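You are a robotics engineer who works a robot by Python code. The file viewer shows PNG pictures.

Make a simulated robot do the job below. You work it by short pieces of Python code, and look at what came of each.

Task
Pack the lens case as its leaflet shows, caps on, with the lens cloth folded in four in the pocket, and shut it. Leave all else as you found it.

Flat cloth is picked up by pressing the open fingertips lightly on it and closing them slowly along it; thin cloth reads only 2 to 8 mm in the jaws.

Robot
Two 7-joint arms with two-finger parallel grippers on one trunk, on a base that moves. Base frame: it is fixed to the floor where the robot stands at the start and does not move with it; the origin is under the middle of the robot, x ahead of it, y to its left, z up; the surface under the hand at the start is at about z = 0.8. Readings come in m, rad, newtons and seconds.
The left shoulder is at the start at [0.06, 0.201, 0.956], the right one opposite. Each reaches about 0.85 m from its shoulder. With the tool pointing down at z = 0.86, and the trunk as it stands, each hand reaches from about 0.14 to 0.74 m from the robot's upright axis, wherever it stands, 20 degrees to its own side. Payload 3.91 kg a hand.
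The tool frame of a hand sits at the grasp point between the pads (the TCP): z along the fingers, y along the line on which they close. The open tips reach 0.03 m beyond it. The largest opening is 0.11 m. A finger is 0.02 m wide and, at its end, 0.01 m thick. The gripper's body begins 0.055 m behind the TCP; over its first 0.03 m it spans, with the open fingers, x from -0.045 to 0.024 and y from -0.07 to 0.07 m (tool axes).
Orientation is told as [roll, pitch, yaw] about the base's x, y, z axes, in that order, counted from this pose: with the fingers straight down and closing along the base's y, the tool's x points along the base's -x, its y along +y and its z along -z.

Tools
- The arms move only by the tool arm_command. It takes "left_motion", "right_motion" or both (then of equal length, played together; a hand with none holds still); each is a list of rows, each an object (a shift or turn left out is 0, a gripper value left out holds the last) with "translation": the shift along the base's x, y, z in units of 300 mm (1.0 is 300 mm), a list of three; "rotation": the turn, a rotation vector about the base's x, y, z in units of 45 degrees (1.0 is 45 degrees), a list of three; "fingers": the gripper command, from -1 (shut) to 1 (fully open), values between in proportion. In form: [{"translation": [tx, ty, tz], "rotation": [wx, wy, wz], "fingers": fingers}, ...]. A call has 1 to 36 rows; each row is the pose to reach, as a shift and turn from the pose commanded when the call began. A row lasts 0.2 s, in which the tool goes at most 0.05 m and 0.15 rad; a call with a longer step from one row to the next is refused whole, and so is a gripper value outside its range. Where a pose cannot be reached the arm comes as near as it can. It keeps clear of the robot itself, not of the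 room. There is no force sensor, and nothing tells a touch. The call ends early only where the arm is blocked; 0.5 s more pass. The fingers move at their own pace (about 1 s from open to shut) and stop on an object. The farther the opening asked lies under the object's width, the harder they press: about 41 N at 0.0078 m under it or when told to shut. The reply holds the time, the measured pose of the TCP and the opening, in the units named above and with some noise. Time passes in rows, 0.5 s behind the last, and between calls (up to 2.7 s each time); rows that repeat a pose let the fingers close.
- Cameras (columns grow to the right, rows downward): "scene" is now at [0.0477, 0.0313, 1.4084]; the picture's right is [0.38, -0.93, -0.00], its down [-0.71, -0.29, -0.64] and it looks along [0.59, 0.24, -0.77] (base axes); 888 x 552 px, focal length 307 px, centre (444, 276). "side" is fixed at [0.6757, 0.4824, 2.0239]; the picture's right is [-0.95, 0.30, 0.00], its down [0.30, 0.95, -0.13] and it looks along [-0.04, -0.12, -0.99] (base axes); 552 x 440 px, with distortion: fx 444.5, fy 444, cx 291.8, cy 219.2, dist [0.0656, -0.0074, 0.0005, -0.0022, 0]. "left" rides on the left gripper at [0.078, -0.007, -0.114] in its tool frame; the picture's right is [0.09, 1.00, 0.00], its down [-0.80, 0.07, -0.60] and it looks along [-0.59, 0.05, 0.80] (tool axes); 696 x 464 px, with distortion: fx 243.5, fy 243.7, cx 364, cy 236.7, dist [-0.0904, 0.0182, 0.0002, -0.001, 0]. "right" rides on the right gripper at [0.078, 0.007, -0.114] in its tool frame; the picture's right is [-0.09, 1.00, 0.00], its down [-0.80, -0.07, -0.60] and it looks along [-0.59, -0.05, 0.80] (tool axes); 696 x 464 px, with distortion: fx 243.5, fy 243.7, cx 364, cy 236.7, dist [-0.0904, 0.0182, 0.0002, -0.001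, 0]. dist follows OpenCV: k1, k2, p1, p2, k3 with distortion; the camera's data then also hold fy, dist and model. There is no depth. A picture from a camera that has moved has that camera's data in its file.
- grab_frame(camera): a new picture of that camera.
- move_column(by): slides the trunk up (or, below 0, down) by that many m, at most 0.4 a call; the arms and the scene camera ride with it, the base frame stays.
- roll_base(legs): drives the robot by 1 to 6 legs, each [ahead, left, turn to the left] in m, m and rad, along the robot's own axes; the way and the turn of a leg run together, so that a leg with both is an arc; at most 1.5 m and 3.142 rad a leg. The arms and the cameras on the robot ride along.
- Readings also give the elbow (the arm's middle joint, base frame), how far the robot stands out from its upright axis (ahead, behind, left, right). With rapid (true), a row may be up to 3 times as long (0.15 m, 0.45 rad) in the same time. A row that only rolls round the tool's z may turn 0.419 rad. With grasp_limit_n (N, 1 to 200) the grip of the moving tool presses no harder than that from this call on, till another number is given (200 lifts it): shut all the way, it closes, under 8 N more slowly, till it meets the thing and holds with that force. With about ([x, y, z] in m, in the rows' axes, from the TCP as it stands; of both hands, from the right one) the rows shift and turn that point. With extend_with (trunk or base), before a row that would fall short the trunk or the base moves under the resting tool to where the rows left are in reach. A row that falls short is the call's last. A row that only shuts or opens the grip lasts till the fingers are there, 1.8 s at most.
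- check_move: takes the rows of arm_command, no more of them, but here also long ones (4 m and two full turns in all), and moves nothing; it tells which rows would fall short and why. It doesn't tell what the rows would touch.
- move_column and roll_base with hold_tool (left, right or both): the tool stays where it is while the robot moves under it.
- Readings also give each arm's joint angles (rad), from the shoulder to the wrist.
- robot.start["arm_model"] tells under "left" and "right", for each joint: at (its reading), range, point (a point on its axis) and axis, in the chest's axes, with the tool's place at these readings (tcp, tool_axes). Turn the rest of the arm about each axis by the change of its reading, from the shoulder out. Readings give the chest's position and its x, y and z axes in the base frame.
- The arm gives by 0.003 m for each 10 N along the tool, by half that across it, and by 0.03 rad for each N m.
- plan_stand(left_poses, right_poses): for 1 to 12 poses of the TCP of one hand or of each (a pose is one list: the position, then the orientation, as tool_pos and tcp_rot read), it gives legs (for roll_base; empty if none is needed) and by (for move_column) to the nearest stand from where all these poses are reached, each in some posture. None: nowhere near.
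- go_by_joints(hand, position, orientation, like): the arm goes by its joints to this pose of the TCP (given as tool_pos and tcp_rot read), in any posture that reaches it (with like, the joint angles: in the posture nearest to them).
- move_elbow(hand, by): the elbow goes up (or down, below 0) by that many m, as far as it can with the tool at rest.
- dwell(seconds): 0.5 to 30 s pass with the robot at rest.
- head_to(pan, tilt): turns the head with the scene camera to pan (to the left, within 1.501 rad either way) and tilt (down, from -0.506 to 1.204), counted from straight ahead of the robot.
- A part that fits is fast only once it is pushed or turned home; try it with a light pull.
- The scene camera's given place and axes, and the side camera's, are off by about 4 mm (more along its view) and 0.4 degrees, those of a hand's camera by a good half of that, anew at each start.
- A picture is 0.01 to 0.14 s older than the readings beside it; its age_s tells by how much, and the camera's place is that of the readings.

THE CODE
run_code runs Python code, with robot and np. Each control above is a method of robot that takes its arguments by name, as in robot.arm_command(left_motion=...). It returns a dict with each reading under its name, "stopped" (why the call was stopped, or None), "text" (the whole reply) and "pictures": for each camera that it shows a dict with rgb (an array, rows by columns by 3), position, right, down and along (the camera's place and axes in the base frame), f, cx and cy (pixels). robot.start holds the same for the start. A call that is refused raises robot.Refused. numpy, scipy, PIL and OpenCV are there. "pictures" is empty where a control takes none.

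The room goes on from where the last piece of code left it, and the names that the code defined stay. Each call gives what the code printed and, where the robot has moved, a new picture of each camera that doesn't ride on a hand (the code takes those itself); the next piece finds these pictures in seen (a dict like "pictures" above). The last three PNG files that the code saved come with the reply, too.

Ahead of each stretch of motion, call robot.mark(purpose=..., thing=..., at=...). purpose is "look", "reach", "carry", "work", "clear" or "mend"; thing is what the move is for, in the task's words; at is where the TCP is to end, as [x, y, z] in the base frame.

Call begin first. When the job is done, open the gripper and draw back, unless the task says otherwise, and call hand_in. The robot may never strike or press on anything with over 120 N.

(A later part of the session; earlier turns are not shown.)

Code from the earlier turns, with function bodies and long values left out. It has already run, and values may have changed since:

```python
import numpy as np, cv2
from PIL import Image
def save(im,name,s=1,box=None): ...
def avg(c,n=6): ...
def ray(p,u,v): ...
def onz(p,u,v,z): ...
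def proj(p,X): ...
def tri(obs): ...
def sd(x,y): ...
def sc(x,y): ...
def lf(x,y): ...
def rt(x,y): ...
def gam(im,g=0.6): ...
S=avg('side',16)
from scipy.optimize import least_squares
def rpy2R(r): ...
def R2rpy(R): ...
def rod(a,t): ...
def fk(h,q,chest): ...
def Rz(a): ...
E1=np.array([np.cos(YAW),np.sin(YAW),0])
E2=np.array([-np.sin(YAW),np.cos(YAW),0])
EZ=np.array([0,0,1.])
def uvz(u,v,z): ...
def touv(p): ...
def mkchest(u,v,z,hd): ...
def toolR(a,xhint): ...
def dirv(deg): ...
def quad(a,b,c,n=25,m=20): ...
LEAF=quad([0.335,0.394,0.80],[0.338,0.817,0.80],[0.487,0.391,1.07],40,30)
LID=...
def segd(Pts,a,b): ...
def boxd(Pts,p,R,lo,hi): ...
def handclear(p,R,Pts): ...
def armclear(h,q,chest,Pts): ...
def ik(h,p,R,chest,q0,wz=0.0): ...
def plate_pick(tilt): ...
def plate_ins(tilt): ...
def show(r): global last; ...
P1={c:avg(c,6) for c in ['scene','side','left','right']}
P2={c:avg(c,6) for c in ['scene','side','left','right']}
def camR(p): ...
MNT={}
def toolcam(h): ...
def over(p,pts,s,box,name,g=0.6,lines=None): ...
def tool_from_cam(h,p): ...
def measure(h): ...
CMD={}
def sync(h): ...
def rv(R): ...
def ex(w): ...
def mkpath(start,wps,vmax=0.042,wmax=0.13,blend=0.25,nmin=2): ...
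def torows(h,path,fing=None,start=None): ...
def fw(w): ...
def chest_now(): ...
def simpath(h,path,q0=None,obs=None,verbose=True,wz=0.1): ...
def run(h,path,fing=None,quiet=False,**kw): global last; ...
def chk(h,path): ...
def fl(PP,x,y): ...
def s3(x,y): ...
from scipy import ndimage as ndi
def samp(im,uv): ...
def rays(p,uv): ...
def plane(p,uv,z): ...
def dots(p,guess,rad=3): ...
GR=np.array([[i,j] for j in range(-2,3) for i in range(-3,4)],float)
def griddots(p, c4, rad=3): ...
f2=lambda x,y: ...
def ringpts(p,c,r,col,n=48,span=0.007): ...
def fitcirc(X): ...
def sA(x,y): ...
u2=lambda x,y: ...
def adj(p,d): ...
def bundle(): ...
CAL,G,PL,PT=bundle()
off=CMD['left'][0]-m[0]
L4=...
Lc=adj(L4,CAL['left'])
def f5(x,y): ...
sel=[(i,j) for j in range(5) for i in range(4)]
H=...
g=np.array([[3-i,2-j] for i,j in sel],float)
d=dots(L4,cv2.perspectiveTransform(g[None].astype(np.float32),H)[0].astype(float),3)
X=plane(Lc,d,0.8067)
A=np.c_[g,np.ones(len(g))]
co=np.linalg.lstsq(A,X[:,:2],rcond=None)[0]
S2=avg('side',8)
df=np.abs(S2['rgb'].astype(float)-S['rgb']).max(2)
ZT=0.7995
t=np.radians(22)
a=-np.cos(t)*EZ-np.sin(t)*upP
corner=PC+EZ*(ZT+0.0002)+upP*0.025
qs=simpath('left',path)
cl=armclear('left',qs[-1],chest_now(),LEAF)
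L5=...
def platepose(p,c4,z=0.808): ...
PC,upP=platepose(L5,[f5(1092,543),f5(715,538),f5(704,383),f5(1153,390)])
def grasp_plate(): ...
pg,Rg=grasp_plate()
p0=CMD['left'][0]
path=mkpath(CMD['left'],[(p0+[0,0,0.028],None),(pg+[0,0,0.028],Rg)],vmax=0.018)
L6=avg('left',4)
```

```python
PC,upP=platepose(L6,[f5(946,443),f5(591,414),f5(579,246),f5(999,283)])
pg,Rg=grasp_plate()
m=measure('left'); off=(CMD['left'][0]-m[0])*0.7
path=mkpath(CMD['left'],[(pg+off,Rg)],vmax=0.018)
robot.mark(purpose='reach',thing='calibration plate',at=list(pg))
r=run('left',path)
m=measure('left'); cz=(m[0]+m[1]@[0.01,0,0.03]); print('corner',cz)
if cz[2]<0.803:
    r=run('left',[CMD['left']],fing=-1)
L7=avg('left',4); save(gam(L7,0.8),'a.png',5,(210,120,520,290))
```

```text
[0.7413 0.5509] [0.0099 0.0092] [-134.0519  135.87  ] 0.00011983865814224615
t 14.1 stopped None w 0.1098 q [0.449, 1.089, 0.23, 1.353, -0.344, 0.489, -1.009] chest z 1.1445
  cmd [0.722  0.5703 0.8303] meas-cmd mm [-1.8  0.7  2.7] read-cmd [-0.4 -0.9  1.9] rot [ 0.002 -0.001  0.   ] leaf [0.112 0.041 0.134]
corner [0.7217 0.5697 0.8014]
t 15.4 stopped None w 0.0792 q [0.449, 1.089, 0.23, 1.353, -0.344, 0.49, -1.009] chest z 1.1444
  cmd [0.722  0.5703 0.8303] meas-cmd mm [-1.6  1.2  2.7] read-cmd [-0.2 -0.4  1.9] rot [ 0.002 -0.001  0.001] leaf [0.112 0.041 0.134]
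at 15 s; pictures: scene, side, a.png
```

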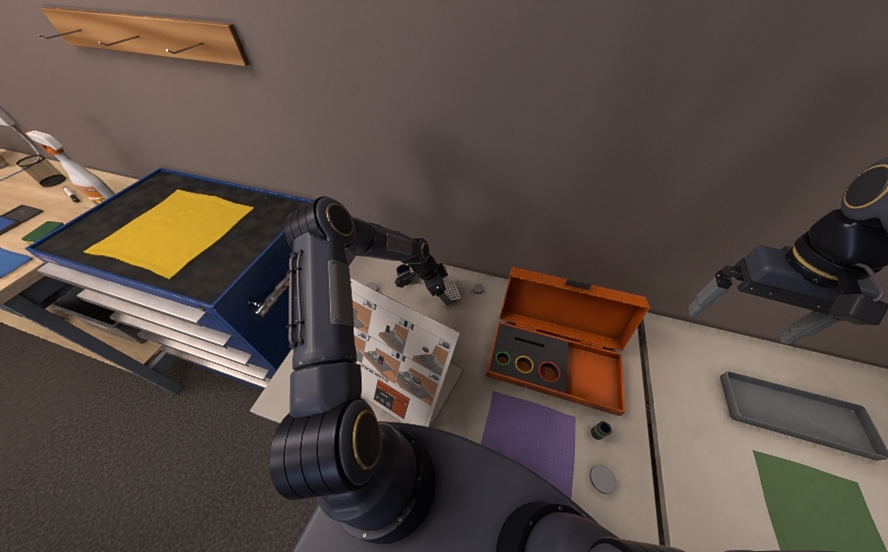

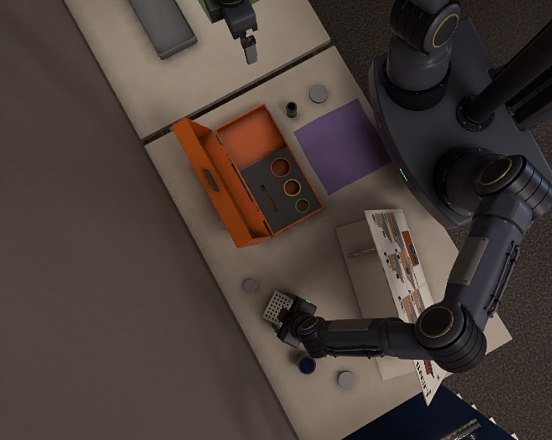

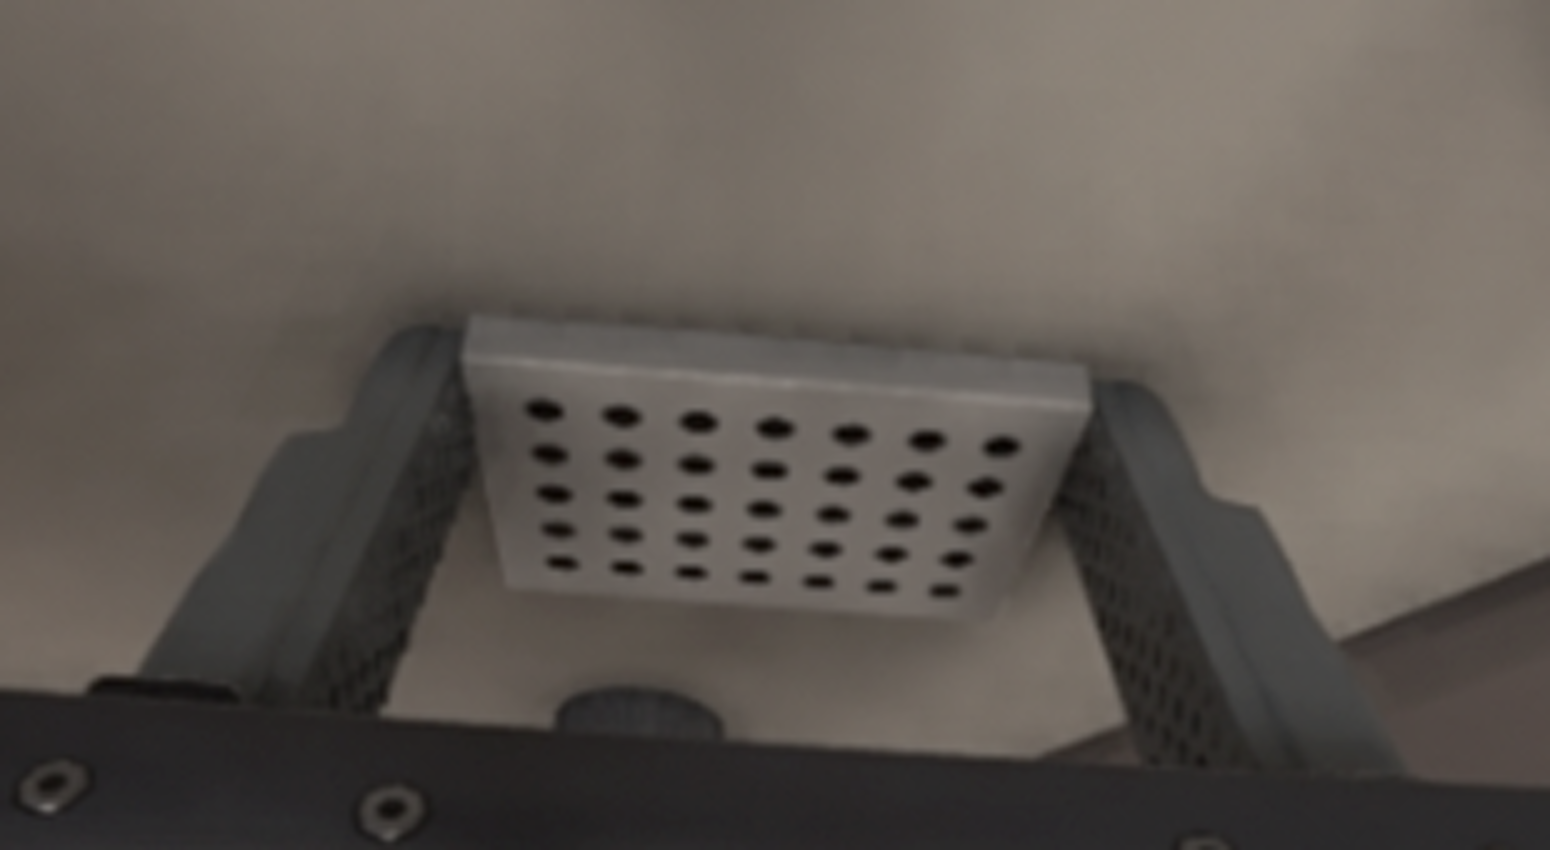

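```python
def plate_in_tool(p,c4):
    d=griddots(p,c4); tc=adj(toolcam('left'),CAL['left'])
    OP=np.c_[GR[:,0]*0.01,GR[:,1]*0.056/6,np.zeros(35)]
    t=np.radians(22)
    # columns: plate x (grid i), plate up, normal in tool axes
    up=np.array([np.cos(t),0,-np.sin(t)]); ex0=np.array([0,-1.,0]); Rp=np.stack([ex0,up,np.cross(ex0,up)],1)
    def f(x): return (proj(tc,OP@(ex(x[3:])@Rp).T+x[:3])-d).ravel()
    s=least_squares(f,np.r_[-0.01,0,0.033,0,0,0]); 
    return s.x[:3],ex(s.x[3:])@Rp,np.abs(s.fun).max(),d
pc,pR,e,d=plate_in_tool(L7,[f5(944,591),f5(562,563),f5(544,410),f5(1002,446)]); print(pc,'\n',pR,e); C4=[d[0],d[6],d[34],d[28]]
# top-down rectified views of the foam
def ortho(p,c,z,w,h,res=0.00025,g=0.6):
    nu,nv=int(h/res),int(w/res)
    uu=c[0]+h/2-(np.arange(nu)+.5)*res; vv=c[1]+w/2-(np.arange(nv)+.5)*res
    V,U=np.meshgrid(vv,uu); X=U[...,None]*E1+V[...,None]*E2+z*EZ
    uv=proj(p,X.reshape(-1,3)).reshape(nu,nv,2).astype(np.float32)
    return cv2.remap(gam(p,g),uv[...,0],uv[...,1],cv2.INTER_CUBIC),uu,vv
def grid(im,uu,vv,step=0.01):
    im=im.copy()
    for u in np.arange(np.ceil(uu[-1]/step)*step,uu[0],step):
        y=int(np.argmin(abs(uu-u))); cv2.line(im,(0,y),(10,y),(0,255,255),1); cv2.putText(im,'%.2f'%u,(12,y+4),0,0.38,(0,255,255),1)
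    for v in np.arange(np.ceil(vv[-1]/step)*step,vv[0],step):
        x=int(np.argmin(abs(vv-v))); cv2.line(im,(x,0),(x,10),(0,255,255),1); cv2.putText(im,'%.2f'%v,(x-14,22),0,0.38,(0,255,255),1)
    return im
ims=[grid(*ortho(adj(p,CAL[c]),(0.68,0.12),0.8305,0.22,0.16,0.0003)) for c,p in [('right',P2['right']),('side',S),('left',P2['left']),('right',P1['right'])]]
Image.fromarray(np.vstack([np.hstack(ims[:2]),np.hstack(ims[2:])])).save('a.png')
print([touv(np.r_[G[i*3:i*3+2],0]) for i in range(3)])
```

```text
[-0.0174 -0.0004  0.0345] 
 [[ 0.0011  0.9255  0.3787]
 [-1.      0.0029 -0.0042]
 [-0.005  -0.3787  0.9255]] 0.09216429445035601
[array([0.6454, 0.1814, 0.    ]), array([0.6452, 0.1245, 0.    ]), array([0.6452, 0.0594, 0.    ])]
at 15 s; pictures: a.png
```

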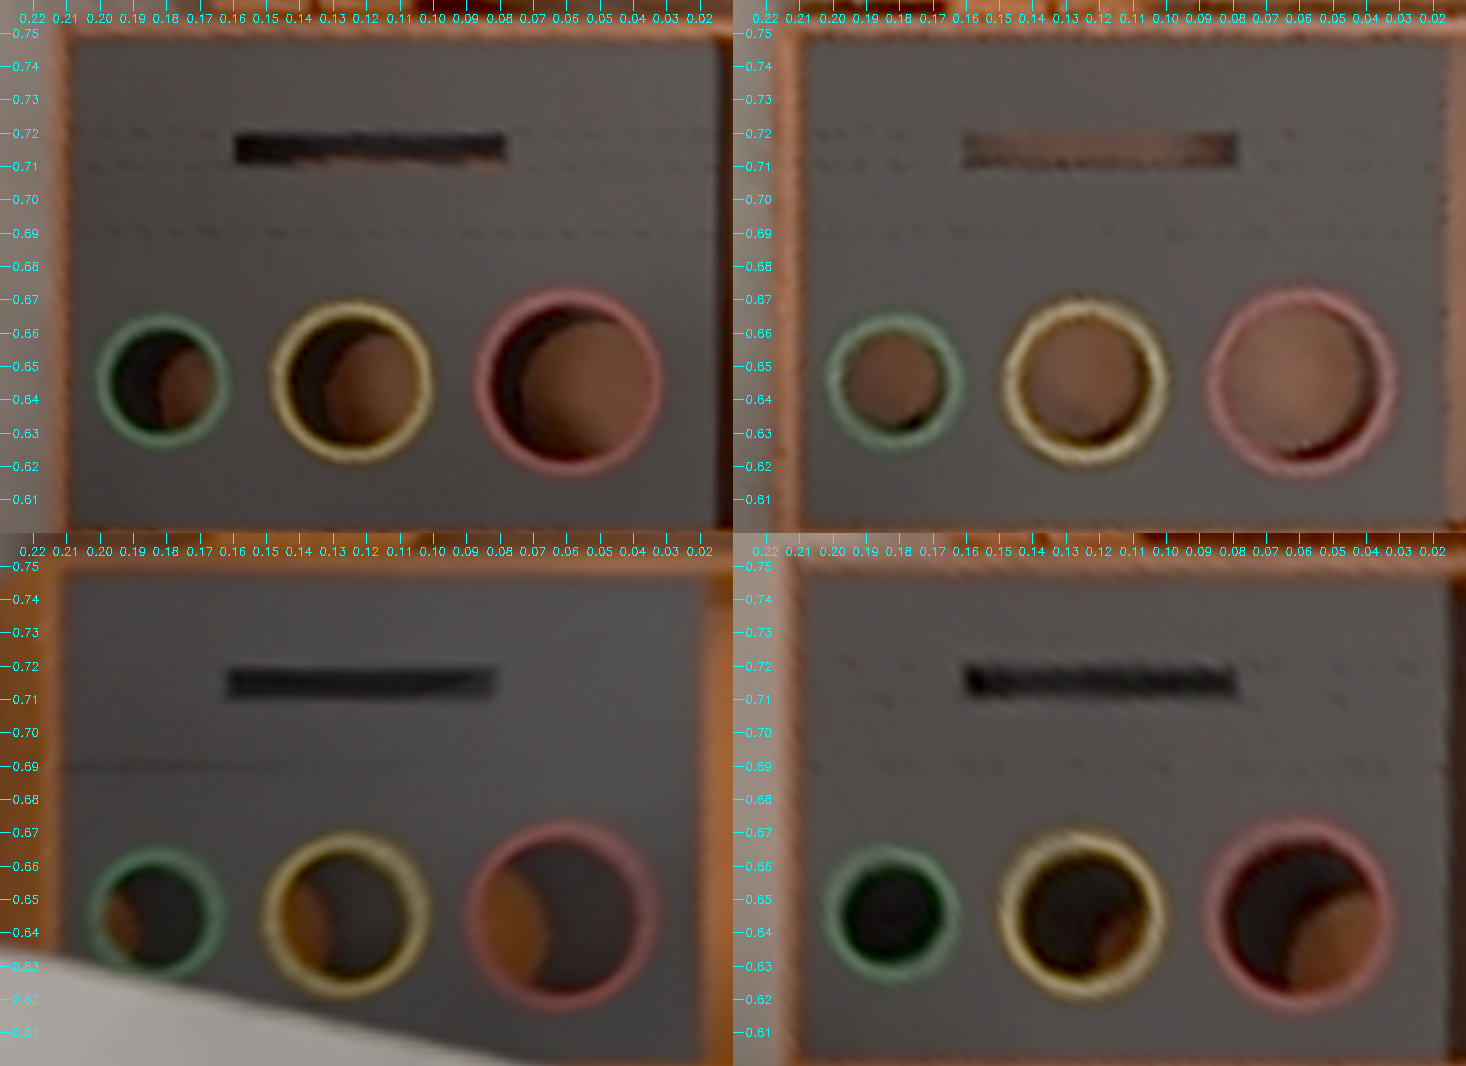

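```python
def plate_target(u,v,zc,pc,pR):
    Rw=np.stack([E2,EZ,E1],1); R=Rw@pR.T
    return uvz(u,v,zc)-R@(pc+0.0042*pR[:,2]),R
pi_,Ri=plate_target(0.715,0.1195,0.8305+0.013+0.028,pc,pR); print(touv(pi_),Ri)
p0,Rg=CMD['left']
w=rv(Ri@Rg.T); print(w,np.linalg.norm(w))
Rf=lambda f:ex(w*f)@Rg
path=mkpath(CMD['left'],[(p0+[0,0,0.05],Rg),(uvz(0.76,0.33,1.0),Rf(0.3)),(uvz(0.68,0.17,1.0),Rf(0.7)),(pi_+[0,0,0.05]-0.005*E1,Ri),(pi_,Ri)],wmax=0.135)
qs=simpath('left',path); chk('left',path)
```

```text
[0.6855 0.1193 0.9007] [[ 0.3706  0.1987  0.9073]
 [ 0.0779 -0.9801  0.1828]
 [ 0.9255  0.0029 -0.3787]]
[ 1.7689 -0.5212 -1.6373] 2.466080101540877
0 [0.722 0.57  0.851] [ 0.44  1.04  0.23  1.37 -0.33  0.52 -1.  ] e 0.000 leaf [0.125 0.051 0.131] lid 0.132
1 [0.719 0.564 0.886] [ 0.39  0.95  0.21  1.43 -0.34  0.54 -0.99] e 0.000 leaf [0.149 0.072 0.125] lid 0.128
2 [0.711 0.548 0.909] [ 0.29  0.88  0.15  1.53 -0.4   0.49 -0.95] e 0.000 leaf [0.167 0.086 0.117] lid 0.119
3 [0.703 0.531 0.931] [ 0.17  0.81  0.07  1.62 -0.48  0.46 -0.91] e 0.000 leaf [0.18  0.096 0.104] lid 0.115
4 [0.695 0.514 0.953] [ 0.03  0.75 -0.02  1.69 -0.57  0.43 -0.85] e 0.000 leaf [0.191 0.103 0.094] lid 0.108
5 [0.687 0.497 0.973] [-0.11  0.7  -0.11  1.76 -0.66  0.42 -0.79] e 0.000 leaf [0.2   0.105 0.079] lid 0.100
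6 [0.679 0.477 0.987] [-0.27  0.68 -0.21  1.82 -0.78  0.4  -0.71] e 0.000 leaf [0.206 0.103 0.069] lid 0.092
7 [0.672 0.456 0.996] [-0.43  0.68 -0.31  1.87 -0.9   0.39 -0.61] e 0.000 leaf [0.209 0.096 0.06 ] lid 0.080
8 [0.666 0.434 1.   ] [-0.59  0.71 -0.41  1.92 -1.02  0.37 -0.5 ] e 0.000 leaf [0.211 0.085 0.052] lid 0.054
9 [0.66 0.41 1.  ] [-0.75  0.77 -0.5   1.95 -1.15  0.36 -0.37] e 0.000 leaf [0.213 0.074 0.044] lid 0.027
10 [0.653 0.387 1.   ] [-0.88  0.83 -0.56  1.98 -1.27  0.36 -0.26] e 0.000 leaf [0.215 0.07  0.037] lid 0.015
11 [0.647 0.363 1.   ] [-0.99  0.89 -0.59  1.99 -1.37  0.39 -0.18] e 0.000 leaf [0.216 0.074 0.032] lid 0.024
12 [0.641 0.34  1.   ] [-1.08  0.94 -0.59  2.   -1.45  0.44 -0.12] e 0.000 leaf [0.217 0.084 0.035] lid 0.035
13 [0.637 0.32  0.997] [-1.14  1.   -0.59  2.   -1.52  0.48 -0.09] e 0.000 leaf [0.217 0.095 0.044] lid 0.043
14 [0.635 0.304 0.993] [-1.19  1.06 -0.58  2.   -1.6   0.53 -0.05] e 0.000 leaf [0.217 0.104 0.055] lid 0.050
15 [0.635 0.291 0.986] [-1.22  1.13 -0.58  2.   -1.69  0.57 -0.02] e 0.000 leaf [0.217 0.11  0.064] lid 0.055
16 [0.636 0.282 0.977] [-1.24  1.19 -0.57  1.99 -1.8   0.61  0.01] e 0.000 leaf [0.215 0.114 0.072] lid 0.058
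17 [0.638 0.273 0.968] [-1.26  1.26 -0.56  1.99 -1.89  0.67  0.03] e 0.000 leaf [0.213 0.117 0.08 ] lid 0.061
18 [0.64  0.263 0.959] [-1.27  1.32 -0.56  1.98 -1.97  0.72  0.03] e 0.000 leaf [0.211 0.119 0.089] lid 0.064
19 [0.643 0.256 0.945] [-1.26  1.39 -0.55  1.96 -2.04  0.77  0.04] e 0.000 leaf [0.206 0.119 0.099] lid 0.064
20 [0.646 0.256 0.915] [-1.23  1.48 -0.52  1.91 -2.06  0.81  0.08] e 0.000 leaf [0.197 0.119 0.111] lid 0.054
21 [0.647 0.256 0.901] [-1.2   1.51 -0.51  1.89 -2.06  0.84  0.09] e 0.000 leaf [0.192 0.12  0.117] lid 0.049
every row is in reach
at 15 s; pictures: scene, side
```

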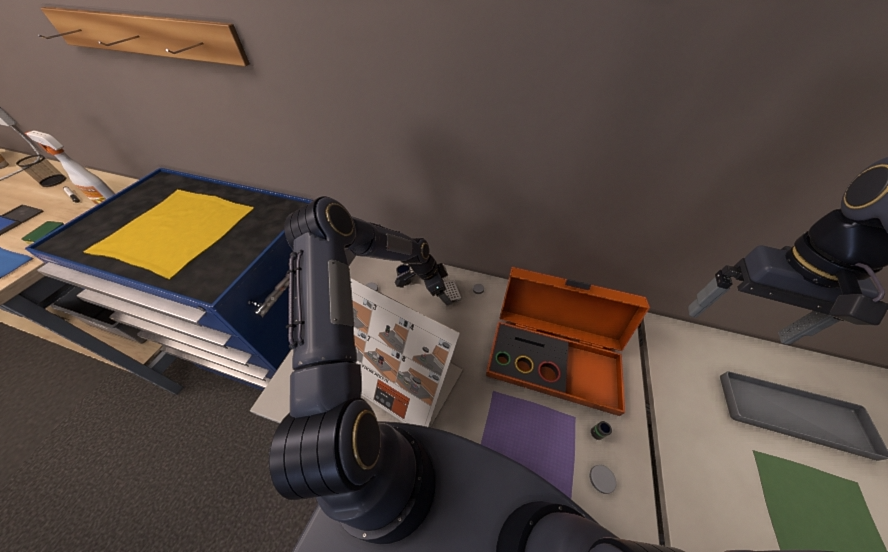

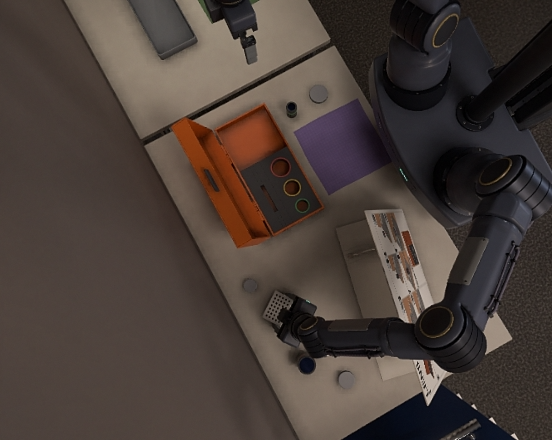

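```python
path=mkpath(CMD['left'],[(p0+[0,0,0.06],Rg),(uvz(0.78,0.32,1.05),Rf(0.3)),(uvz(0.70,0.16,1.045),Rf(0.65)),(pi_+[0,0,0.05]-0.005*E1,Ri),(pi_,Ri)],wmax=0.135)
qs=simpath('left',path,verbose=False); ch=chest_now()
cl=np.array([np.r_[armclear('left',q,ch,LEAF),armclear('left',q,ch,LID).min()] for q in qs]); print(cl.min(0),len(path))
if cl.min()>0.035 and chk('left',path).startswith('every'):
    robot.mark(purpose='carry',thing='calibration plate',at=list(pi_))
    r=run('left',path)
    L8=avg('left',6); save(gam(L8,0.7),'a.png',4,(170,60,560,290))
```

```text
[0.1248 0.051  0.0696 0.0448] 23
every row is in reach
t 21.1 stopped None w 0.0792 q [-0.998, 1.428, -0.302, 1.88, -2.124, 1.04, -0.063] chest z 1.1457
  cmd [0.647  0.2559 0.9007] meas-cmd mm [-0.1 -1.4  1. ] read-cmd [ 0.2 -1.8 -0.3] rot [0.001 0.001 0.   ] leaf [0.172 0.118 0.116]
at 21 s; pictures: scene, side, a.png
```

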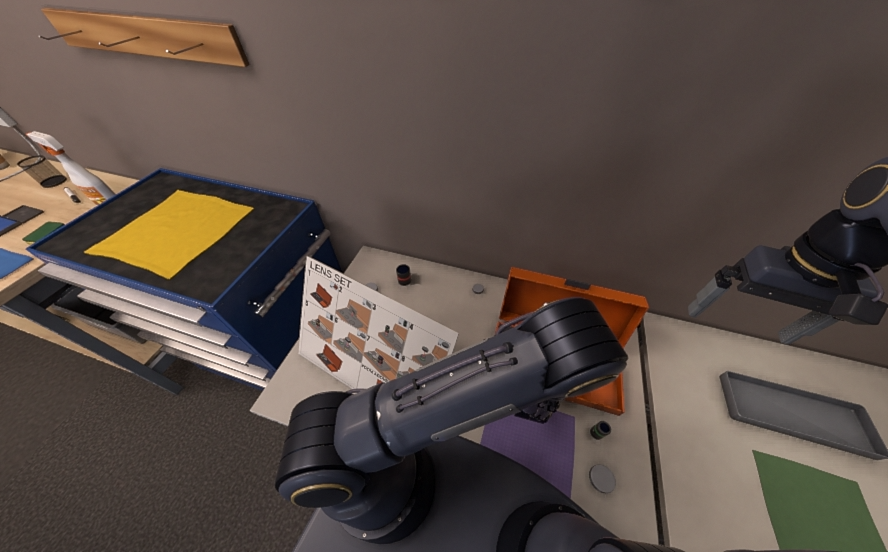

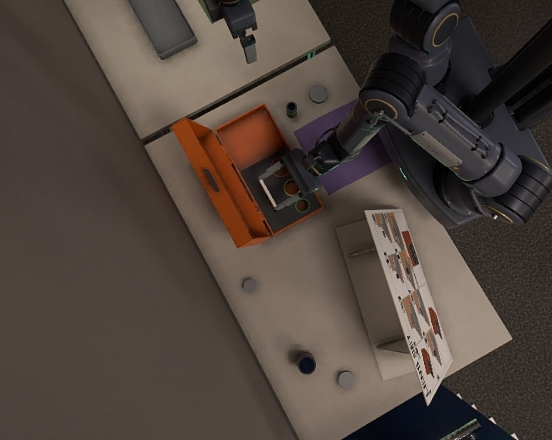

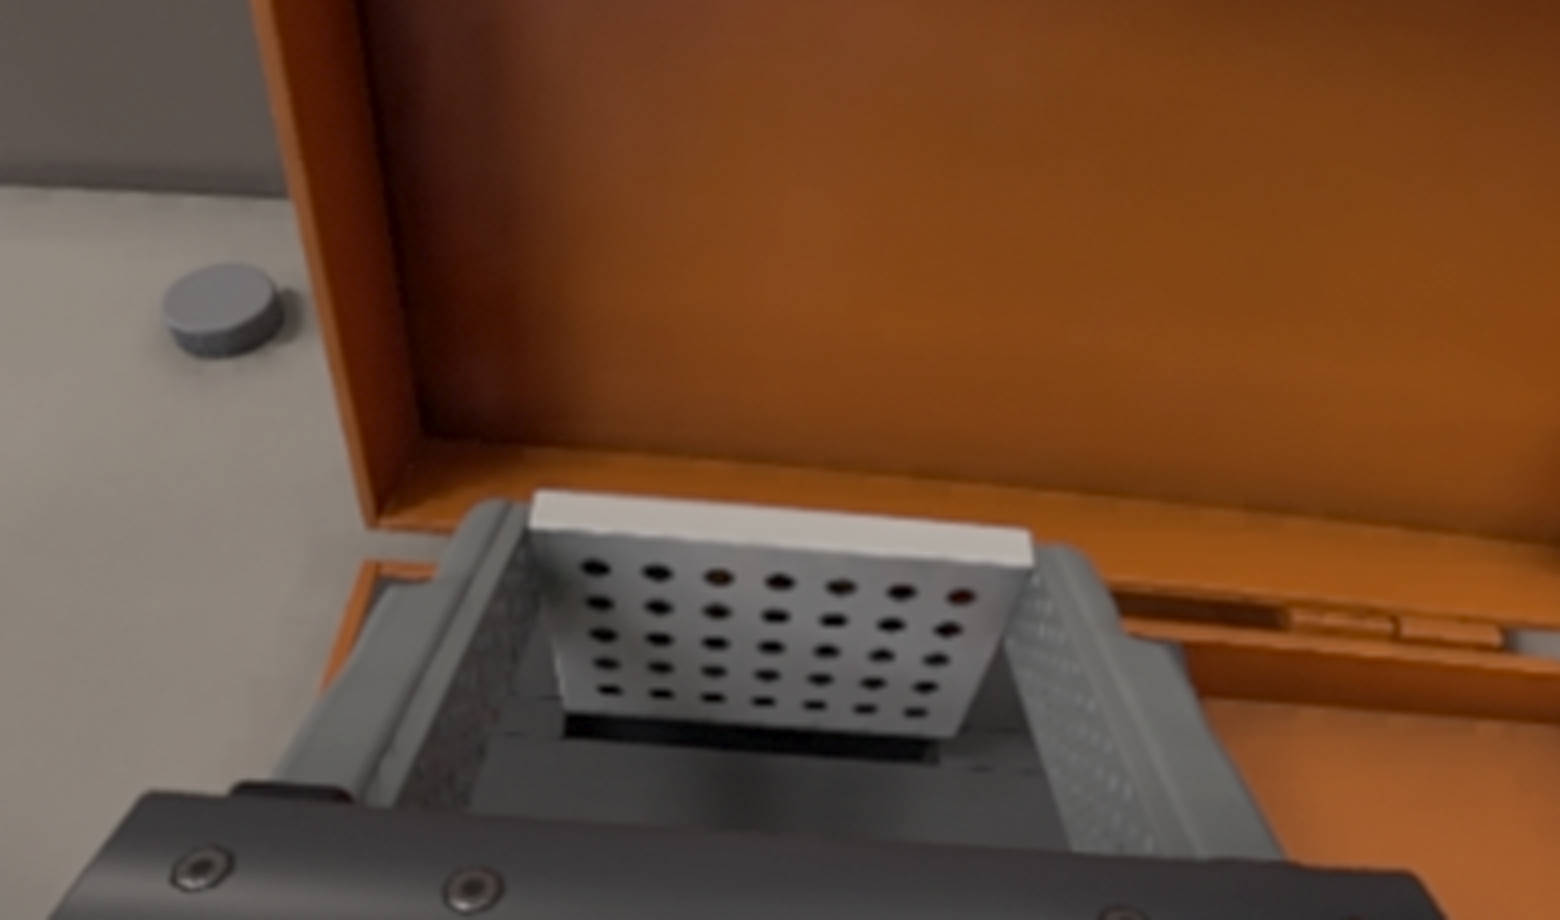

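```python
pc,pR,e,d=plate_in_tool(L8,C4); print(pc,'\n',pR,e)
m=tool_from_cam('left',L8); Lc=adj(L8,CAL['left'])
Rw=m[1]@pR; cw=m[0]+m[1]@(pc+0.0042*pR[:,2]); bot=cw-0.028*Rw[:,1]
print('plate centre',touv(cw),'bottom',touv(bot),'axes',[touv(Rw[:,i]) for i in range(3)])
def edgeprof(p,A,B,nrm,span=0.004,n=25):
    # subpixel edge offset along nrm (world), for points between A and B
    g=p['rgb'].astype(float).mean(2); out=[]
    for s in np.linspace(0,1,n):
        X=A+(B-A)*s; t=np.linspace(-span,span,81); pr=samp(g,proj(p,X+t[:,None]*nrm))
        dd=np.abs(np.gradient(ndi.gaussian_filter1d(pr,2))); k=np.argmax(dd); w=np.clip(dd-0.5*dd[k],0,None); w[np.abs(np.arange(81)-k)>15]=0
        out.append((w*t).sum()/w.sum())
    return np.array(out)
for z in (0.8305,0.832):
    f=edgeprof(Lc,uvz(0.710,0.083,z),uvz(0.710,0.156,z),E1,0.003); co=np.polyfit(np.linspace(0.083,0.156,25)-0.1195,f,1)
    l=edgeprof(Lc,uvz(0.7115,0.1605,z),uvz(0.715,0.1605,z),E2,0.003,5); rr=edgeprof(Lc,uvz(0.7115,0.0785,z),uvz(0.715,0.0785,z),E2,0.003,5)
    print(z,'front',0.710+co[1],'slope',co[0],'left',0.1605+l.mean(),'right',0.0785+rr.mean())
pts=[uvz(u,v,0.8305) for u in (0.71,0.72) for v in (0.0785,0.1605)]+[cw+Rw@[a*0.04,b*0.028,c*0.004] for a in(-1,1) for b in(-1,1) for c in (-1,1)]
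over(Lc,pts,10,(290,170,440,265),'a.png')
```

```text
[-0.0174 -0.0004  0.0346] 
 [[ 0.0012  0.9258  0.378 ]
 [-1.      0.0032 -0.0048]
 [-0.0056 -0.3779  0.9258]] 0.1329138248994468
plate centre [0.7147 0.1182 0.8724] bottom [0.7147 0.1183 0.8444] axes [array([-0.0009,  1.    ,  0.0015]), array([ 0.0012, -0.0015,  1.    ]), array([ 1.    ,  0.0009, -0.0012])]
0.8305 front 0.7115567809784858 slope 0.004917123116505654 left 0.16036555750171305 right 0.07796535768132028
0.832 front 0.7107478767216476 slope 0.004837213961341548 left 0.16002167359713296 right 0.07836431001393597
at 21 s; pictures: a.png
```

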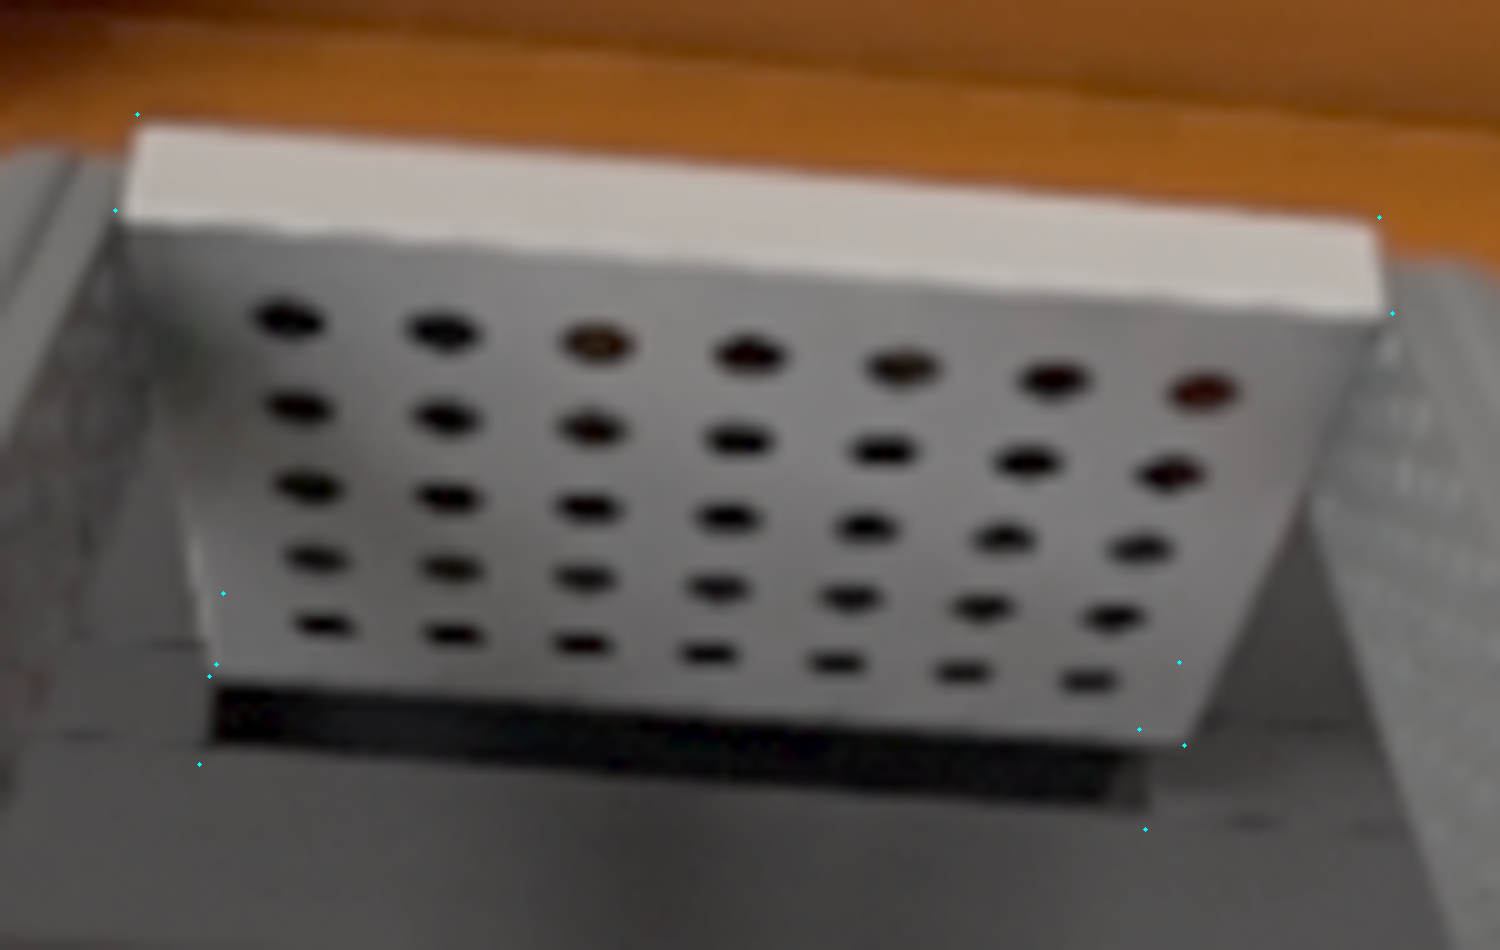

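```python
p0,R0_=CMD['left']; off8=m[0]-p0
d1=uvz(0.0009,0.0009,0)
Rn=Rz(-0.003)@R0_
path=[(p0+d1+[0,0,-0.006],Rn),(p0+d1+[0,0,-0.012],Rn),(p0+d1+[0,0,-0.0165],Rn),(p0+d1+[0,0,-0.020],Rn)]
robot.mark(purpose='work',thing='calibration plate',at=list(p0+d1+[0,0,-0.040]))
r=run('left',path)
L9=avg('left',4); pc9,pR9,e,d=plate_in_tool(L9,C4); print(pc9,rv(pR9@pR.T))
m9=tool_from_cam('left',L9); print('lag mm',1000*(m9[0]-CMD['left'][0]-off8))
save(gam(L9,0.7),'a.png',8,(280,160,450,275))
```

```text
t 22.3 stopped None w 0.0792 q [-0.979, 1.489, -0.3, 1.845, -2.138, 1.056, -0.033] chest z 1.1457
  cmd [0.6477 0.2569 0.8807] meas-cmd mm [ 0.6  1.9 -0.6] read-cmd [ 0.4 -1.  -0.8] rot [ 0.001 -0.001  0.004] leaf [0.162 0.117 0.123]
[-0.0174 -0.0004  0.0345] [ 0.0014 -0.0025  0.0007]
lag mm [ 0.6792  3.2925 -1.5789]
at 22 s; pictures: scene, side, a.png
```

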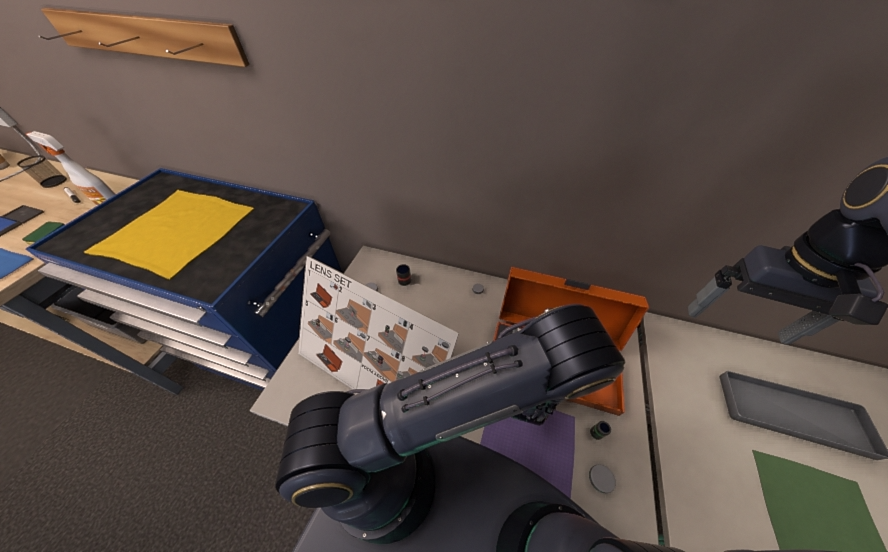

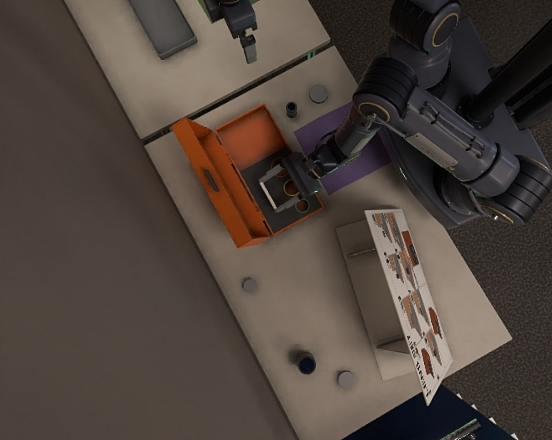

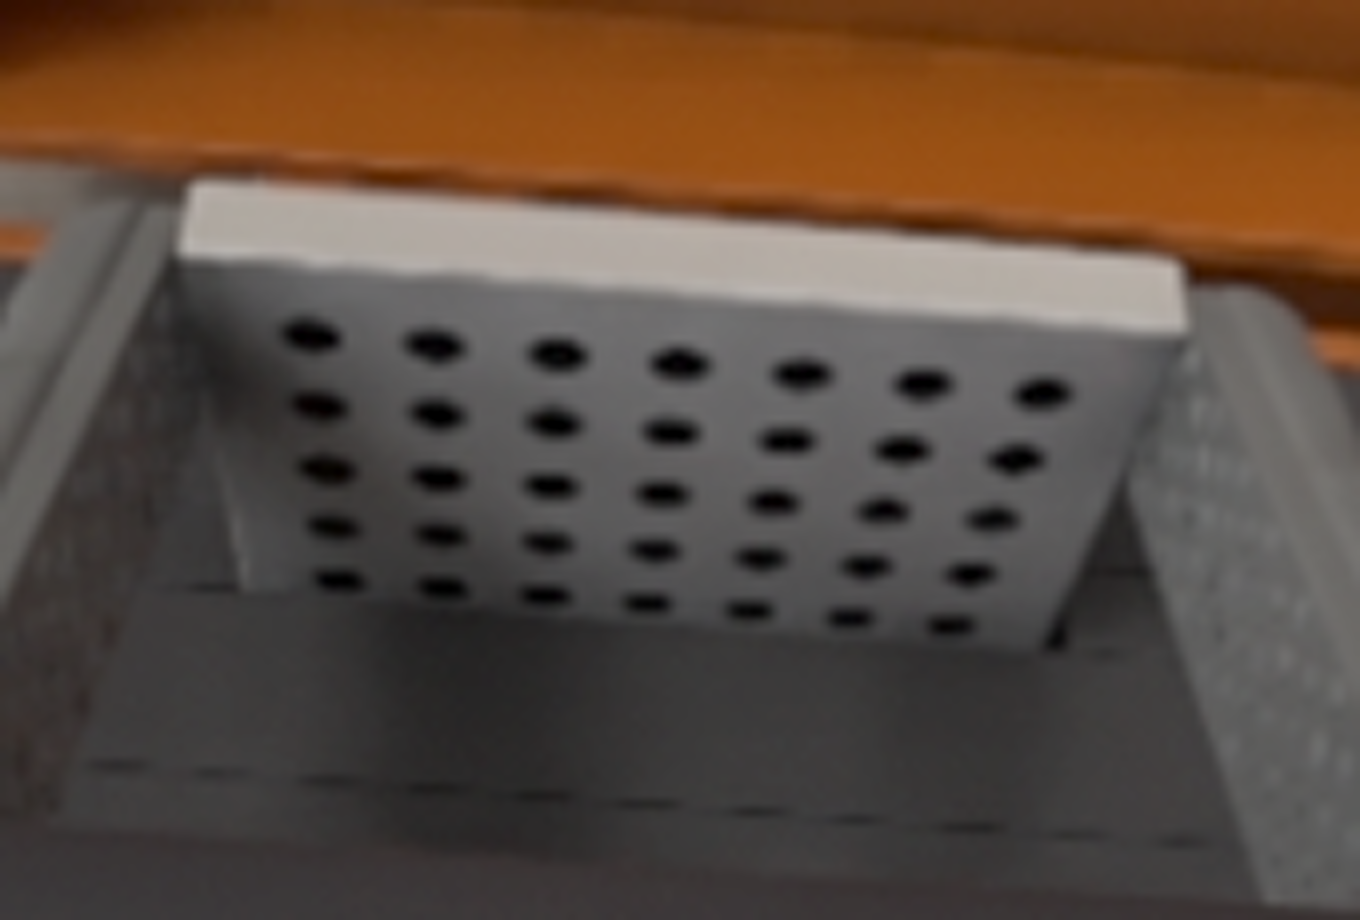

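```python
p0,Rn=CMD['left']
path=[(p0+[0,-0.0003,-dz],Rn) for dz in (0.007,0.014,0.019,0.022,0.024)]
r=run('left',path)
L10=avg('left',6)
def seam(p):
    # height of the camera over the foam from the seam line and the plate's own dots
    return None
def camfromtool(h,pose,p):
    t,R=MNT[h]; q=dict(p); Rc=pose[1]@R; q.update(position=pose[0]+pose[1]@t,right=Rc[:,0],down=Rc[:,1],along=Rc[:,2]); return adj(q,CAL[h])
for nm,p,pose in (('9',L9,(p0,Rn)),('10',L10,CMD['left'])):
    c=camfromtool('left',pose,p)
    im,uu,vv=ortho(c,(0.72,0.12),0.832,0.2,0.09,0.00015); globals()['o'+nm]=grid(im,uu,vv)
Image.fromarray(np.vstack([o9,o10])).save('b.png')
save(gam(L10,0.7),'a.png',4,(170,60,560,290))
```

```text
t 23.6 stopped None w 0.0792 q [-0.965, 1.553, -0.298, 1.799, -2.143, 1.079, -0.01] chest z 1.1466
  cmd [0.6477 0.2566 0.8567] meas-cmd mm [1.3 0.9 4.1] read-cmd [0.8 1.  4.1] rot [ 0.003 -0.014  0.005] leaf [0.155 0.12  0.13 ]
at 24 s; pictures: scene, side, b.png, a.png
```

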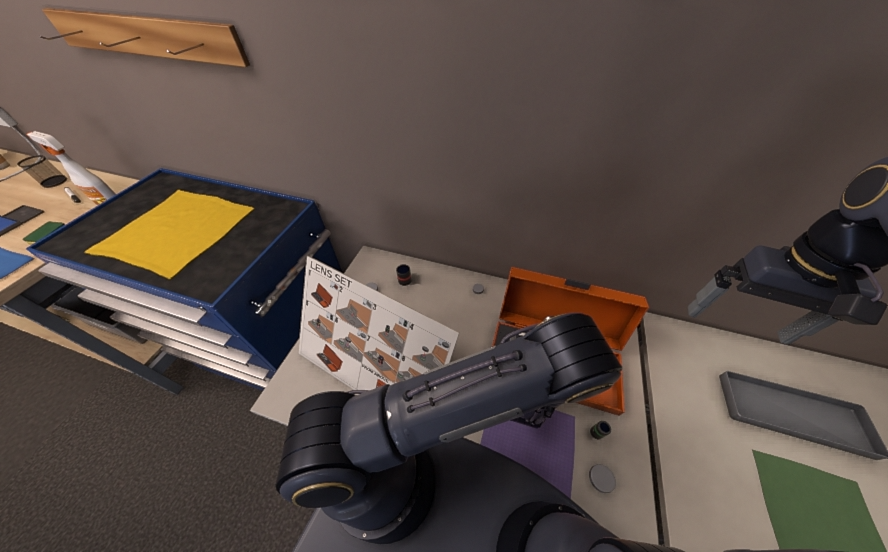

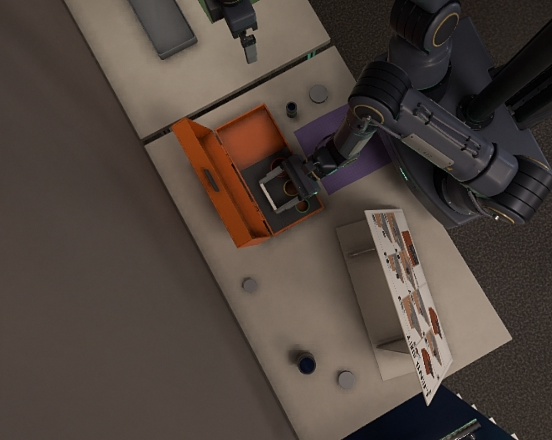

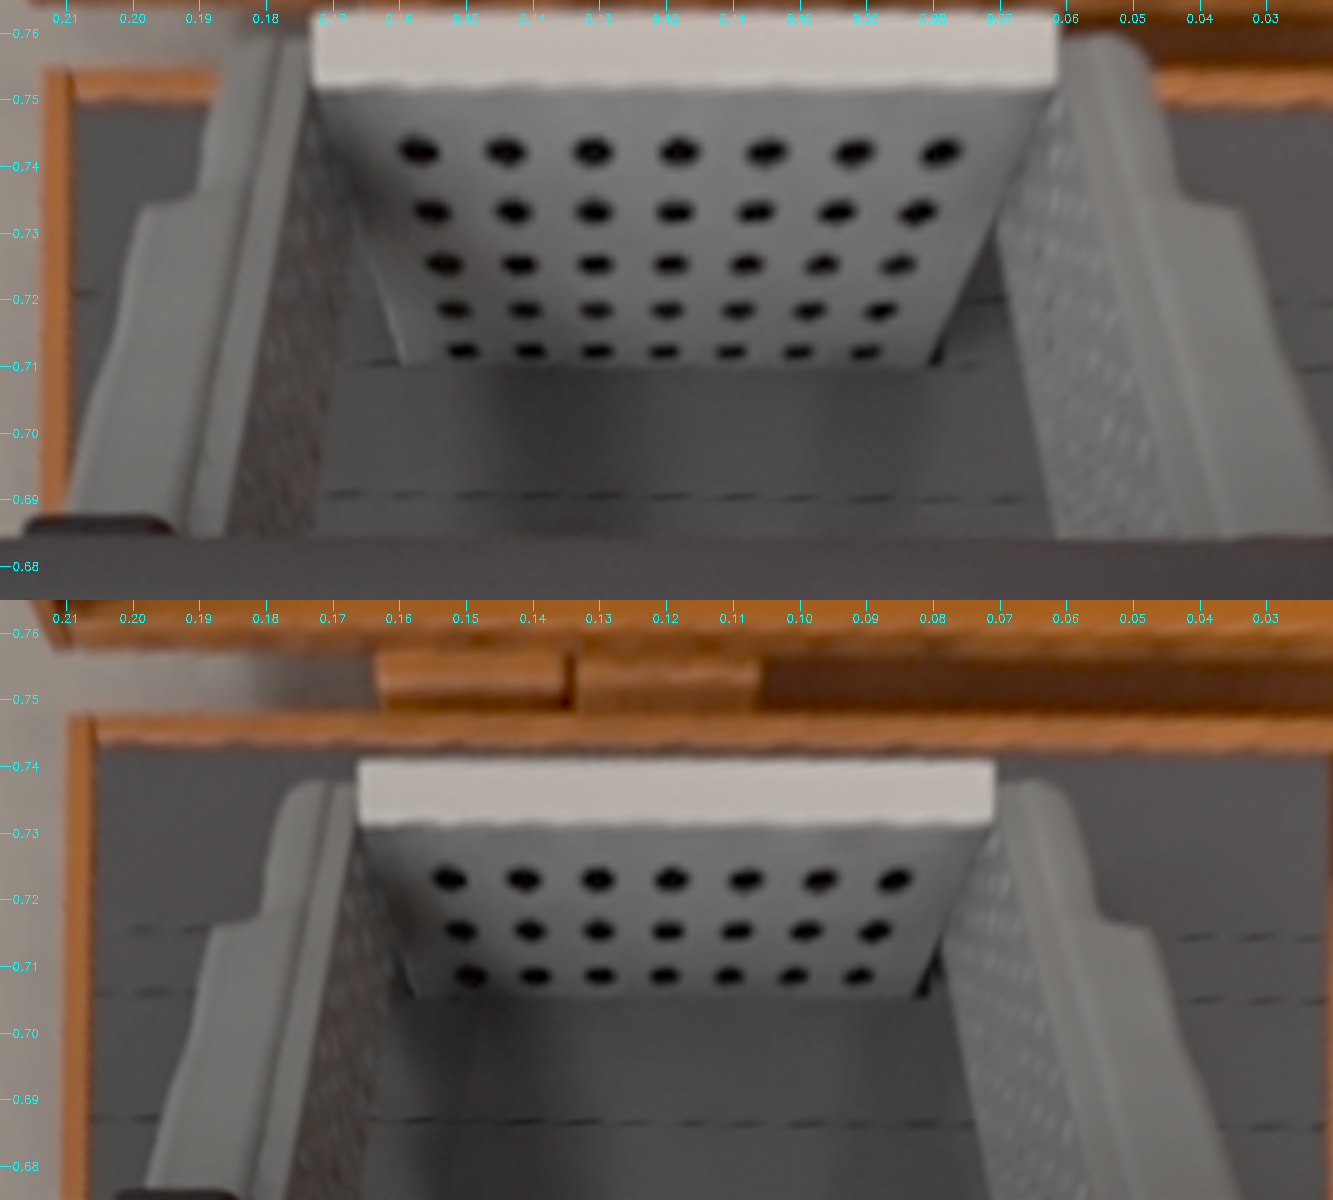

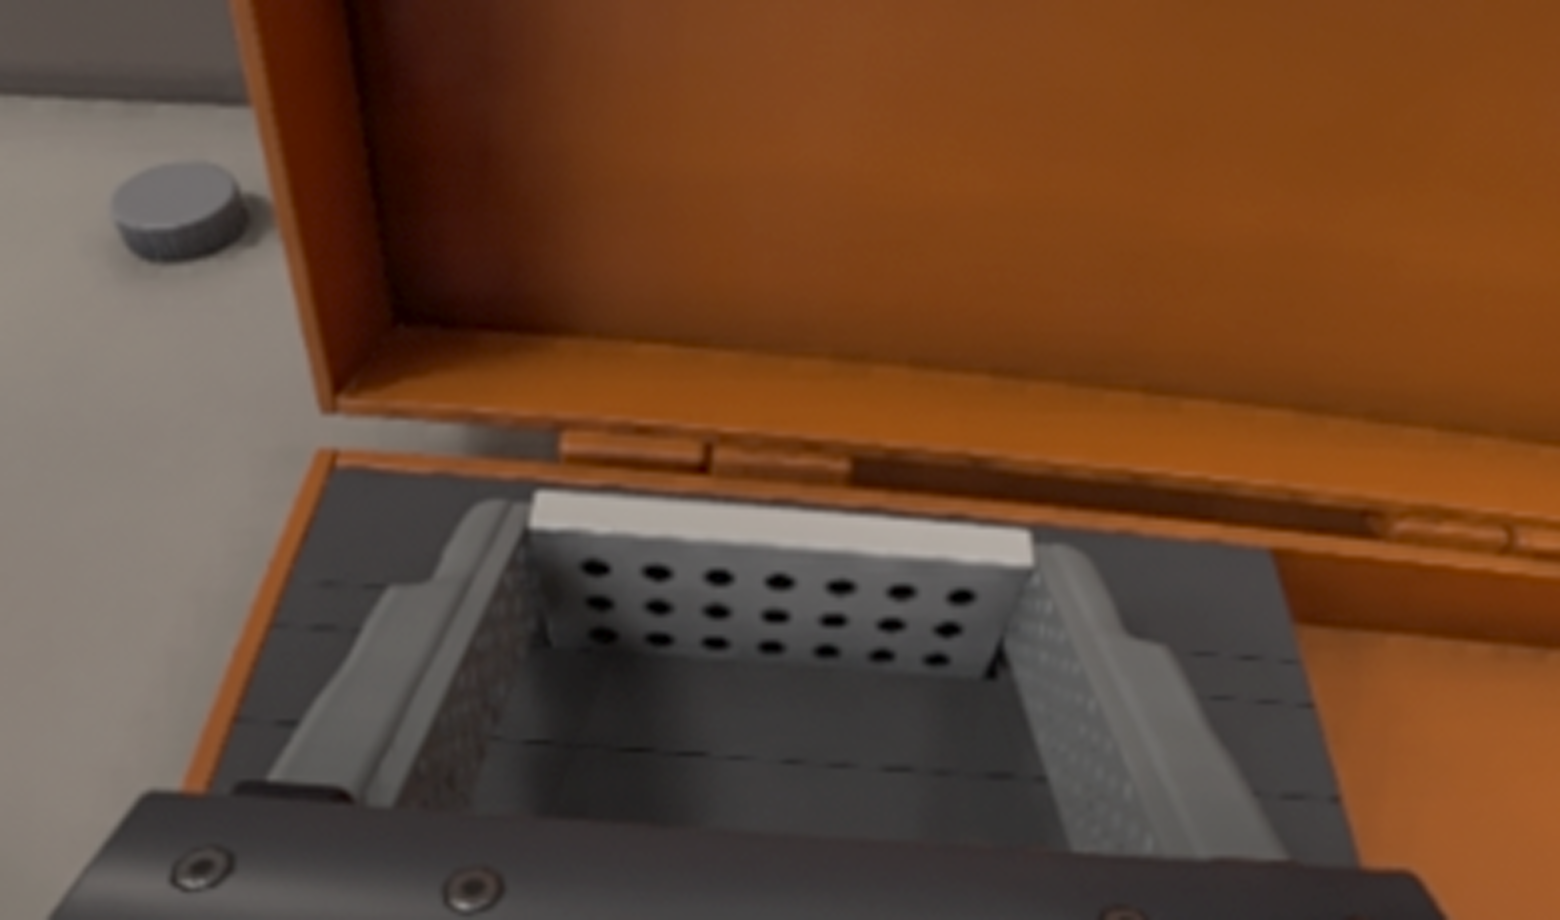

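```python
p0,Rn=CMD['left']
r=run('left',[(p0+[0,0,0.004],Rn),(p0+[0,0,0.008],Rn)])
L11=avg('left',6)
a_=over(L10,None,6,(230,150,520,275),None); b_=over(L11,None,6,(230,150,520,275),None)
Image.fromarray(np.vstack([a_,b_])).save('a.png')
```

```text
t 24.5 stopped None w 0.0792 q [-0.967, 1.532, -0.298, 1.813, -2.142, 1.065, -0.019] chest z 1.1445
  cmd [0.6477 0.2566 0.8647] meas-cmd mm [ 0.8 -1.  -0.1] read-cmd [-0.2  0.6 -0.5] rot [ 0.001 -0.001  0.004] leaf [0.156 0.12  0.13 ]
at 24 s; pictures: scene, side, a.png
```

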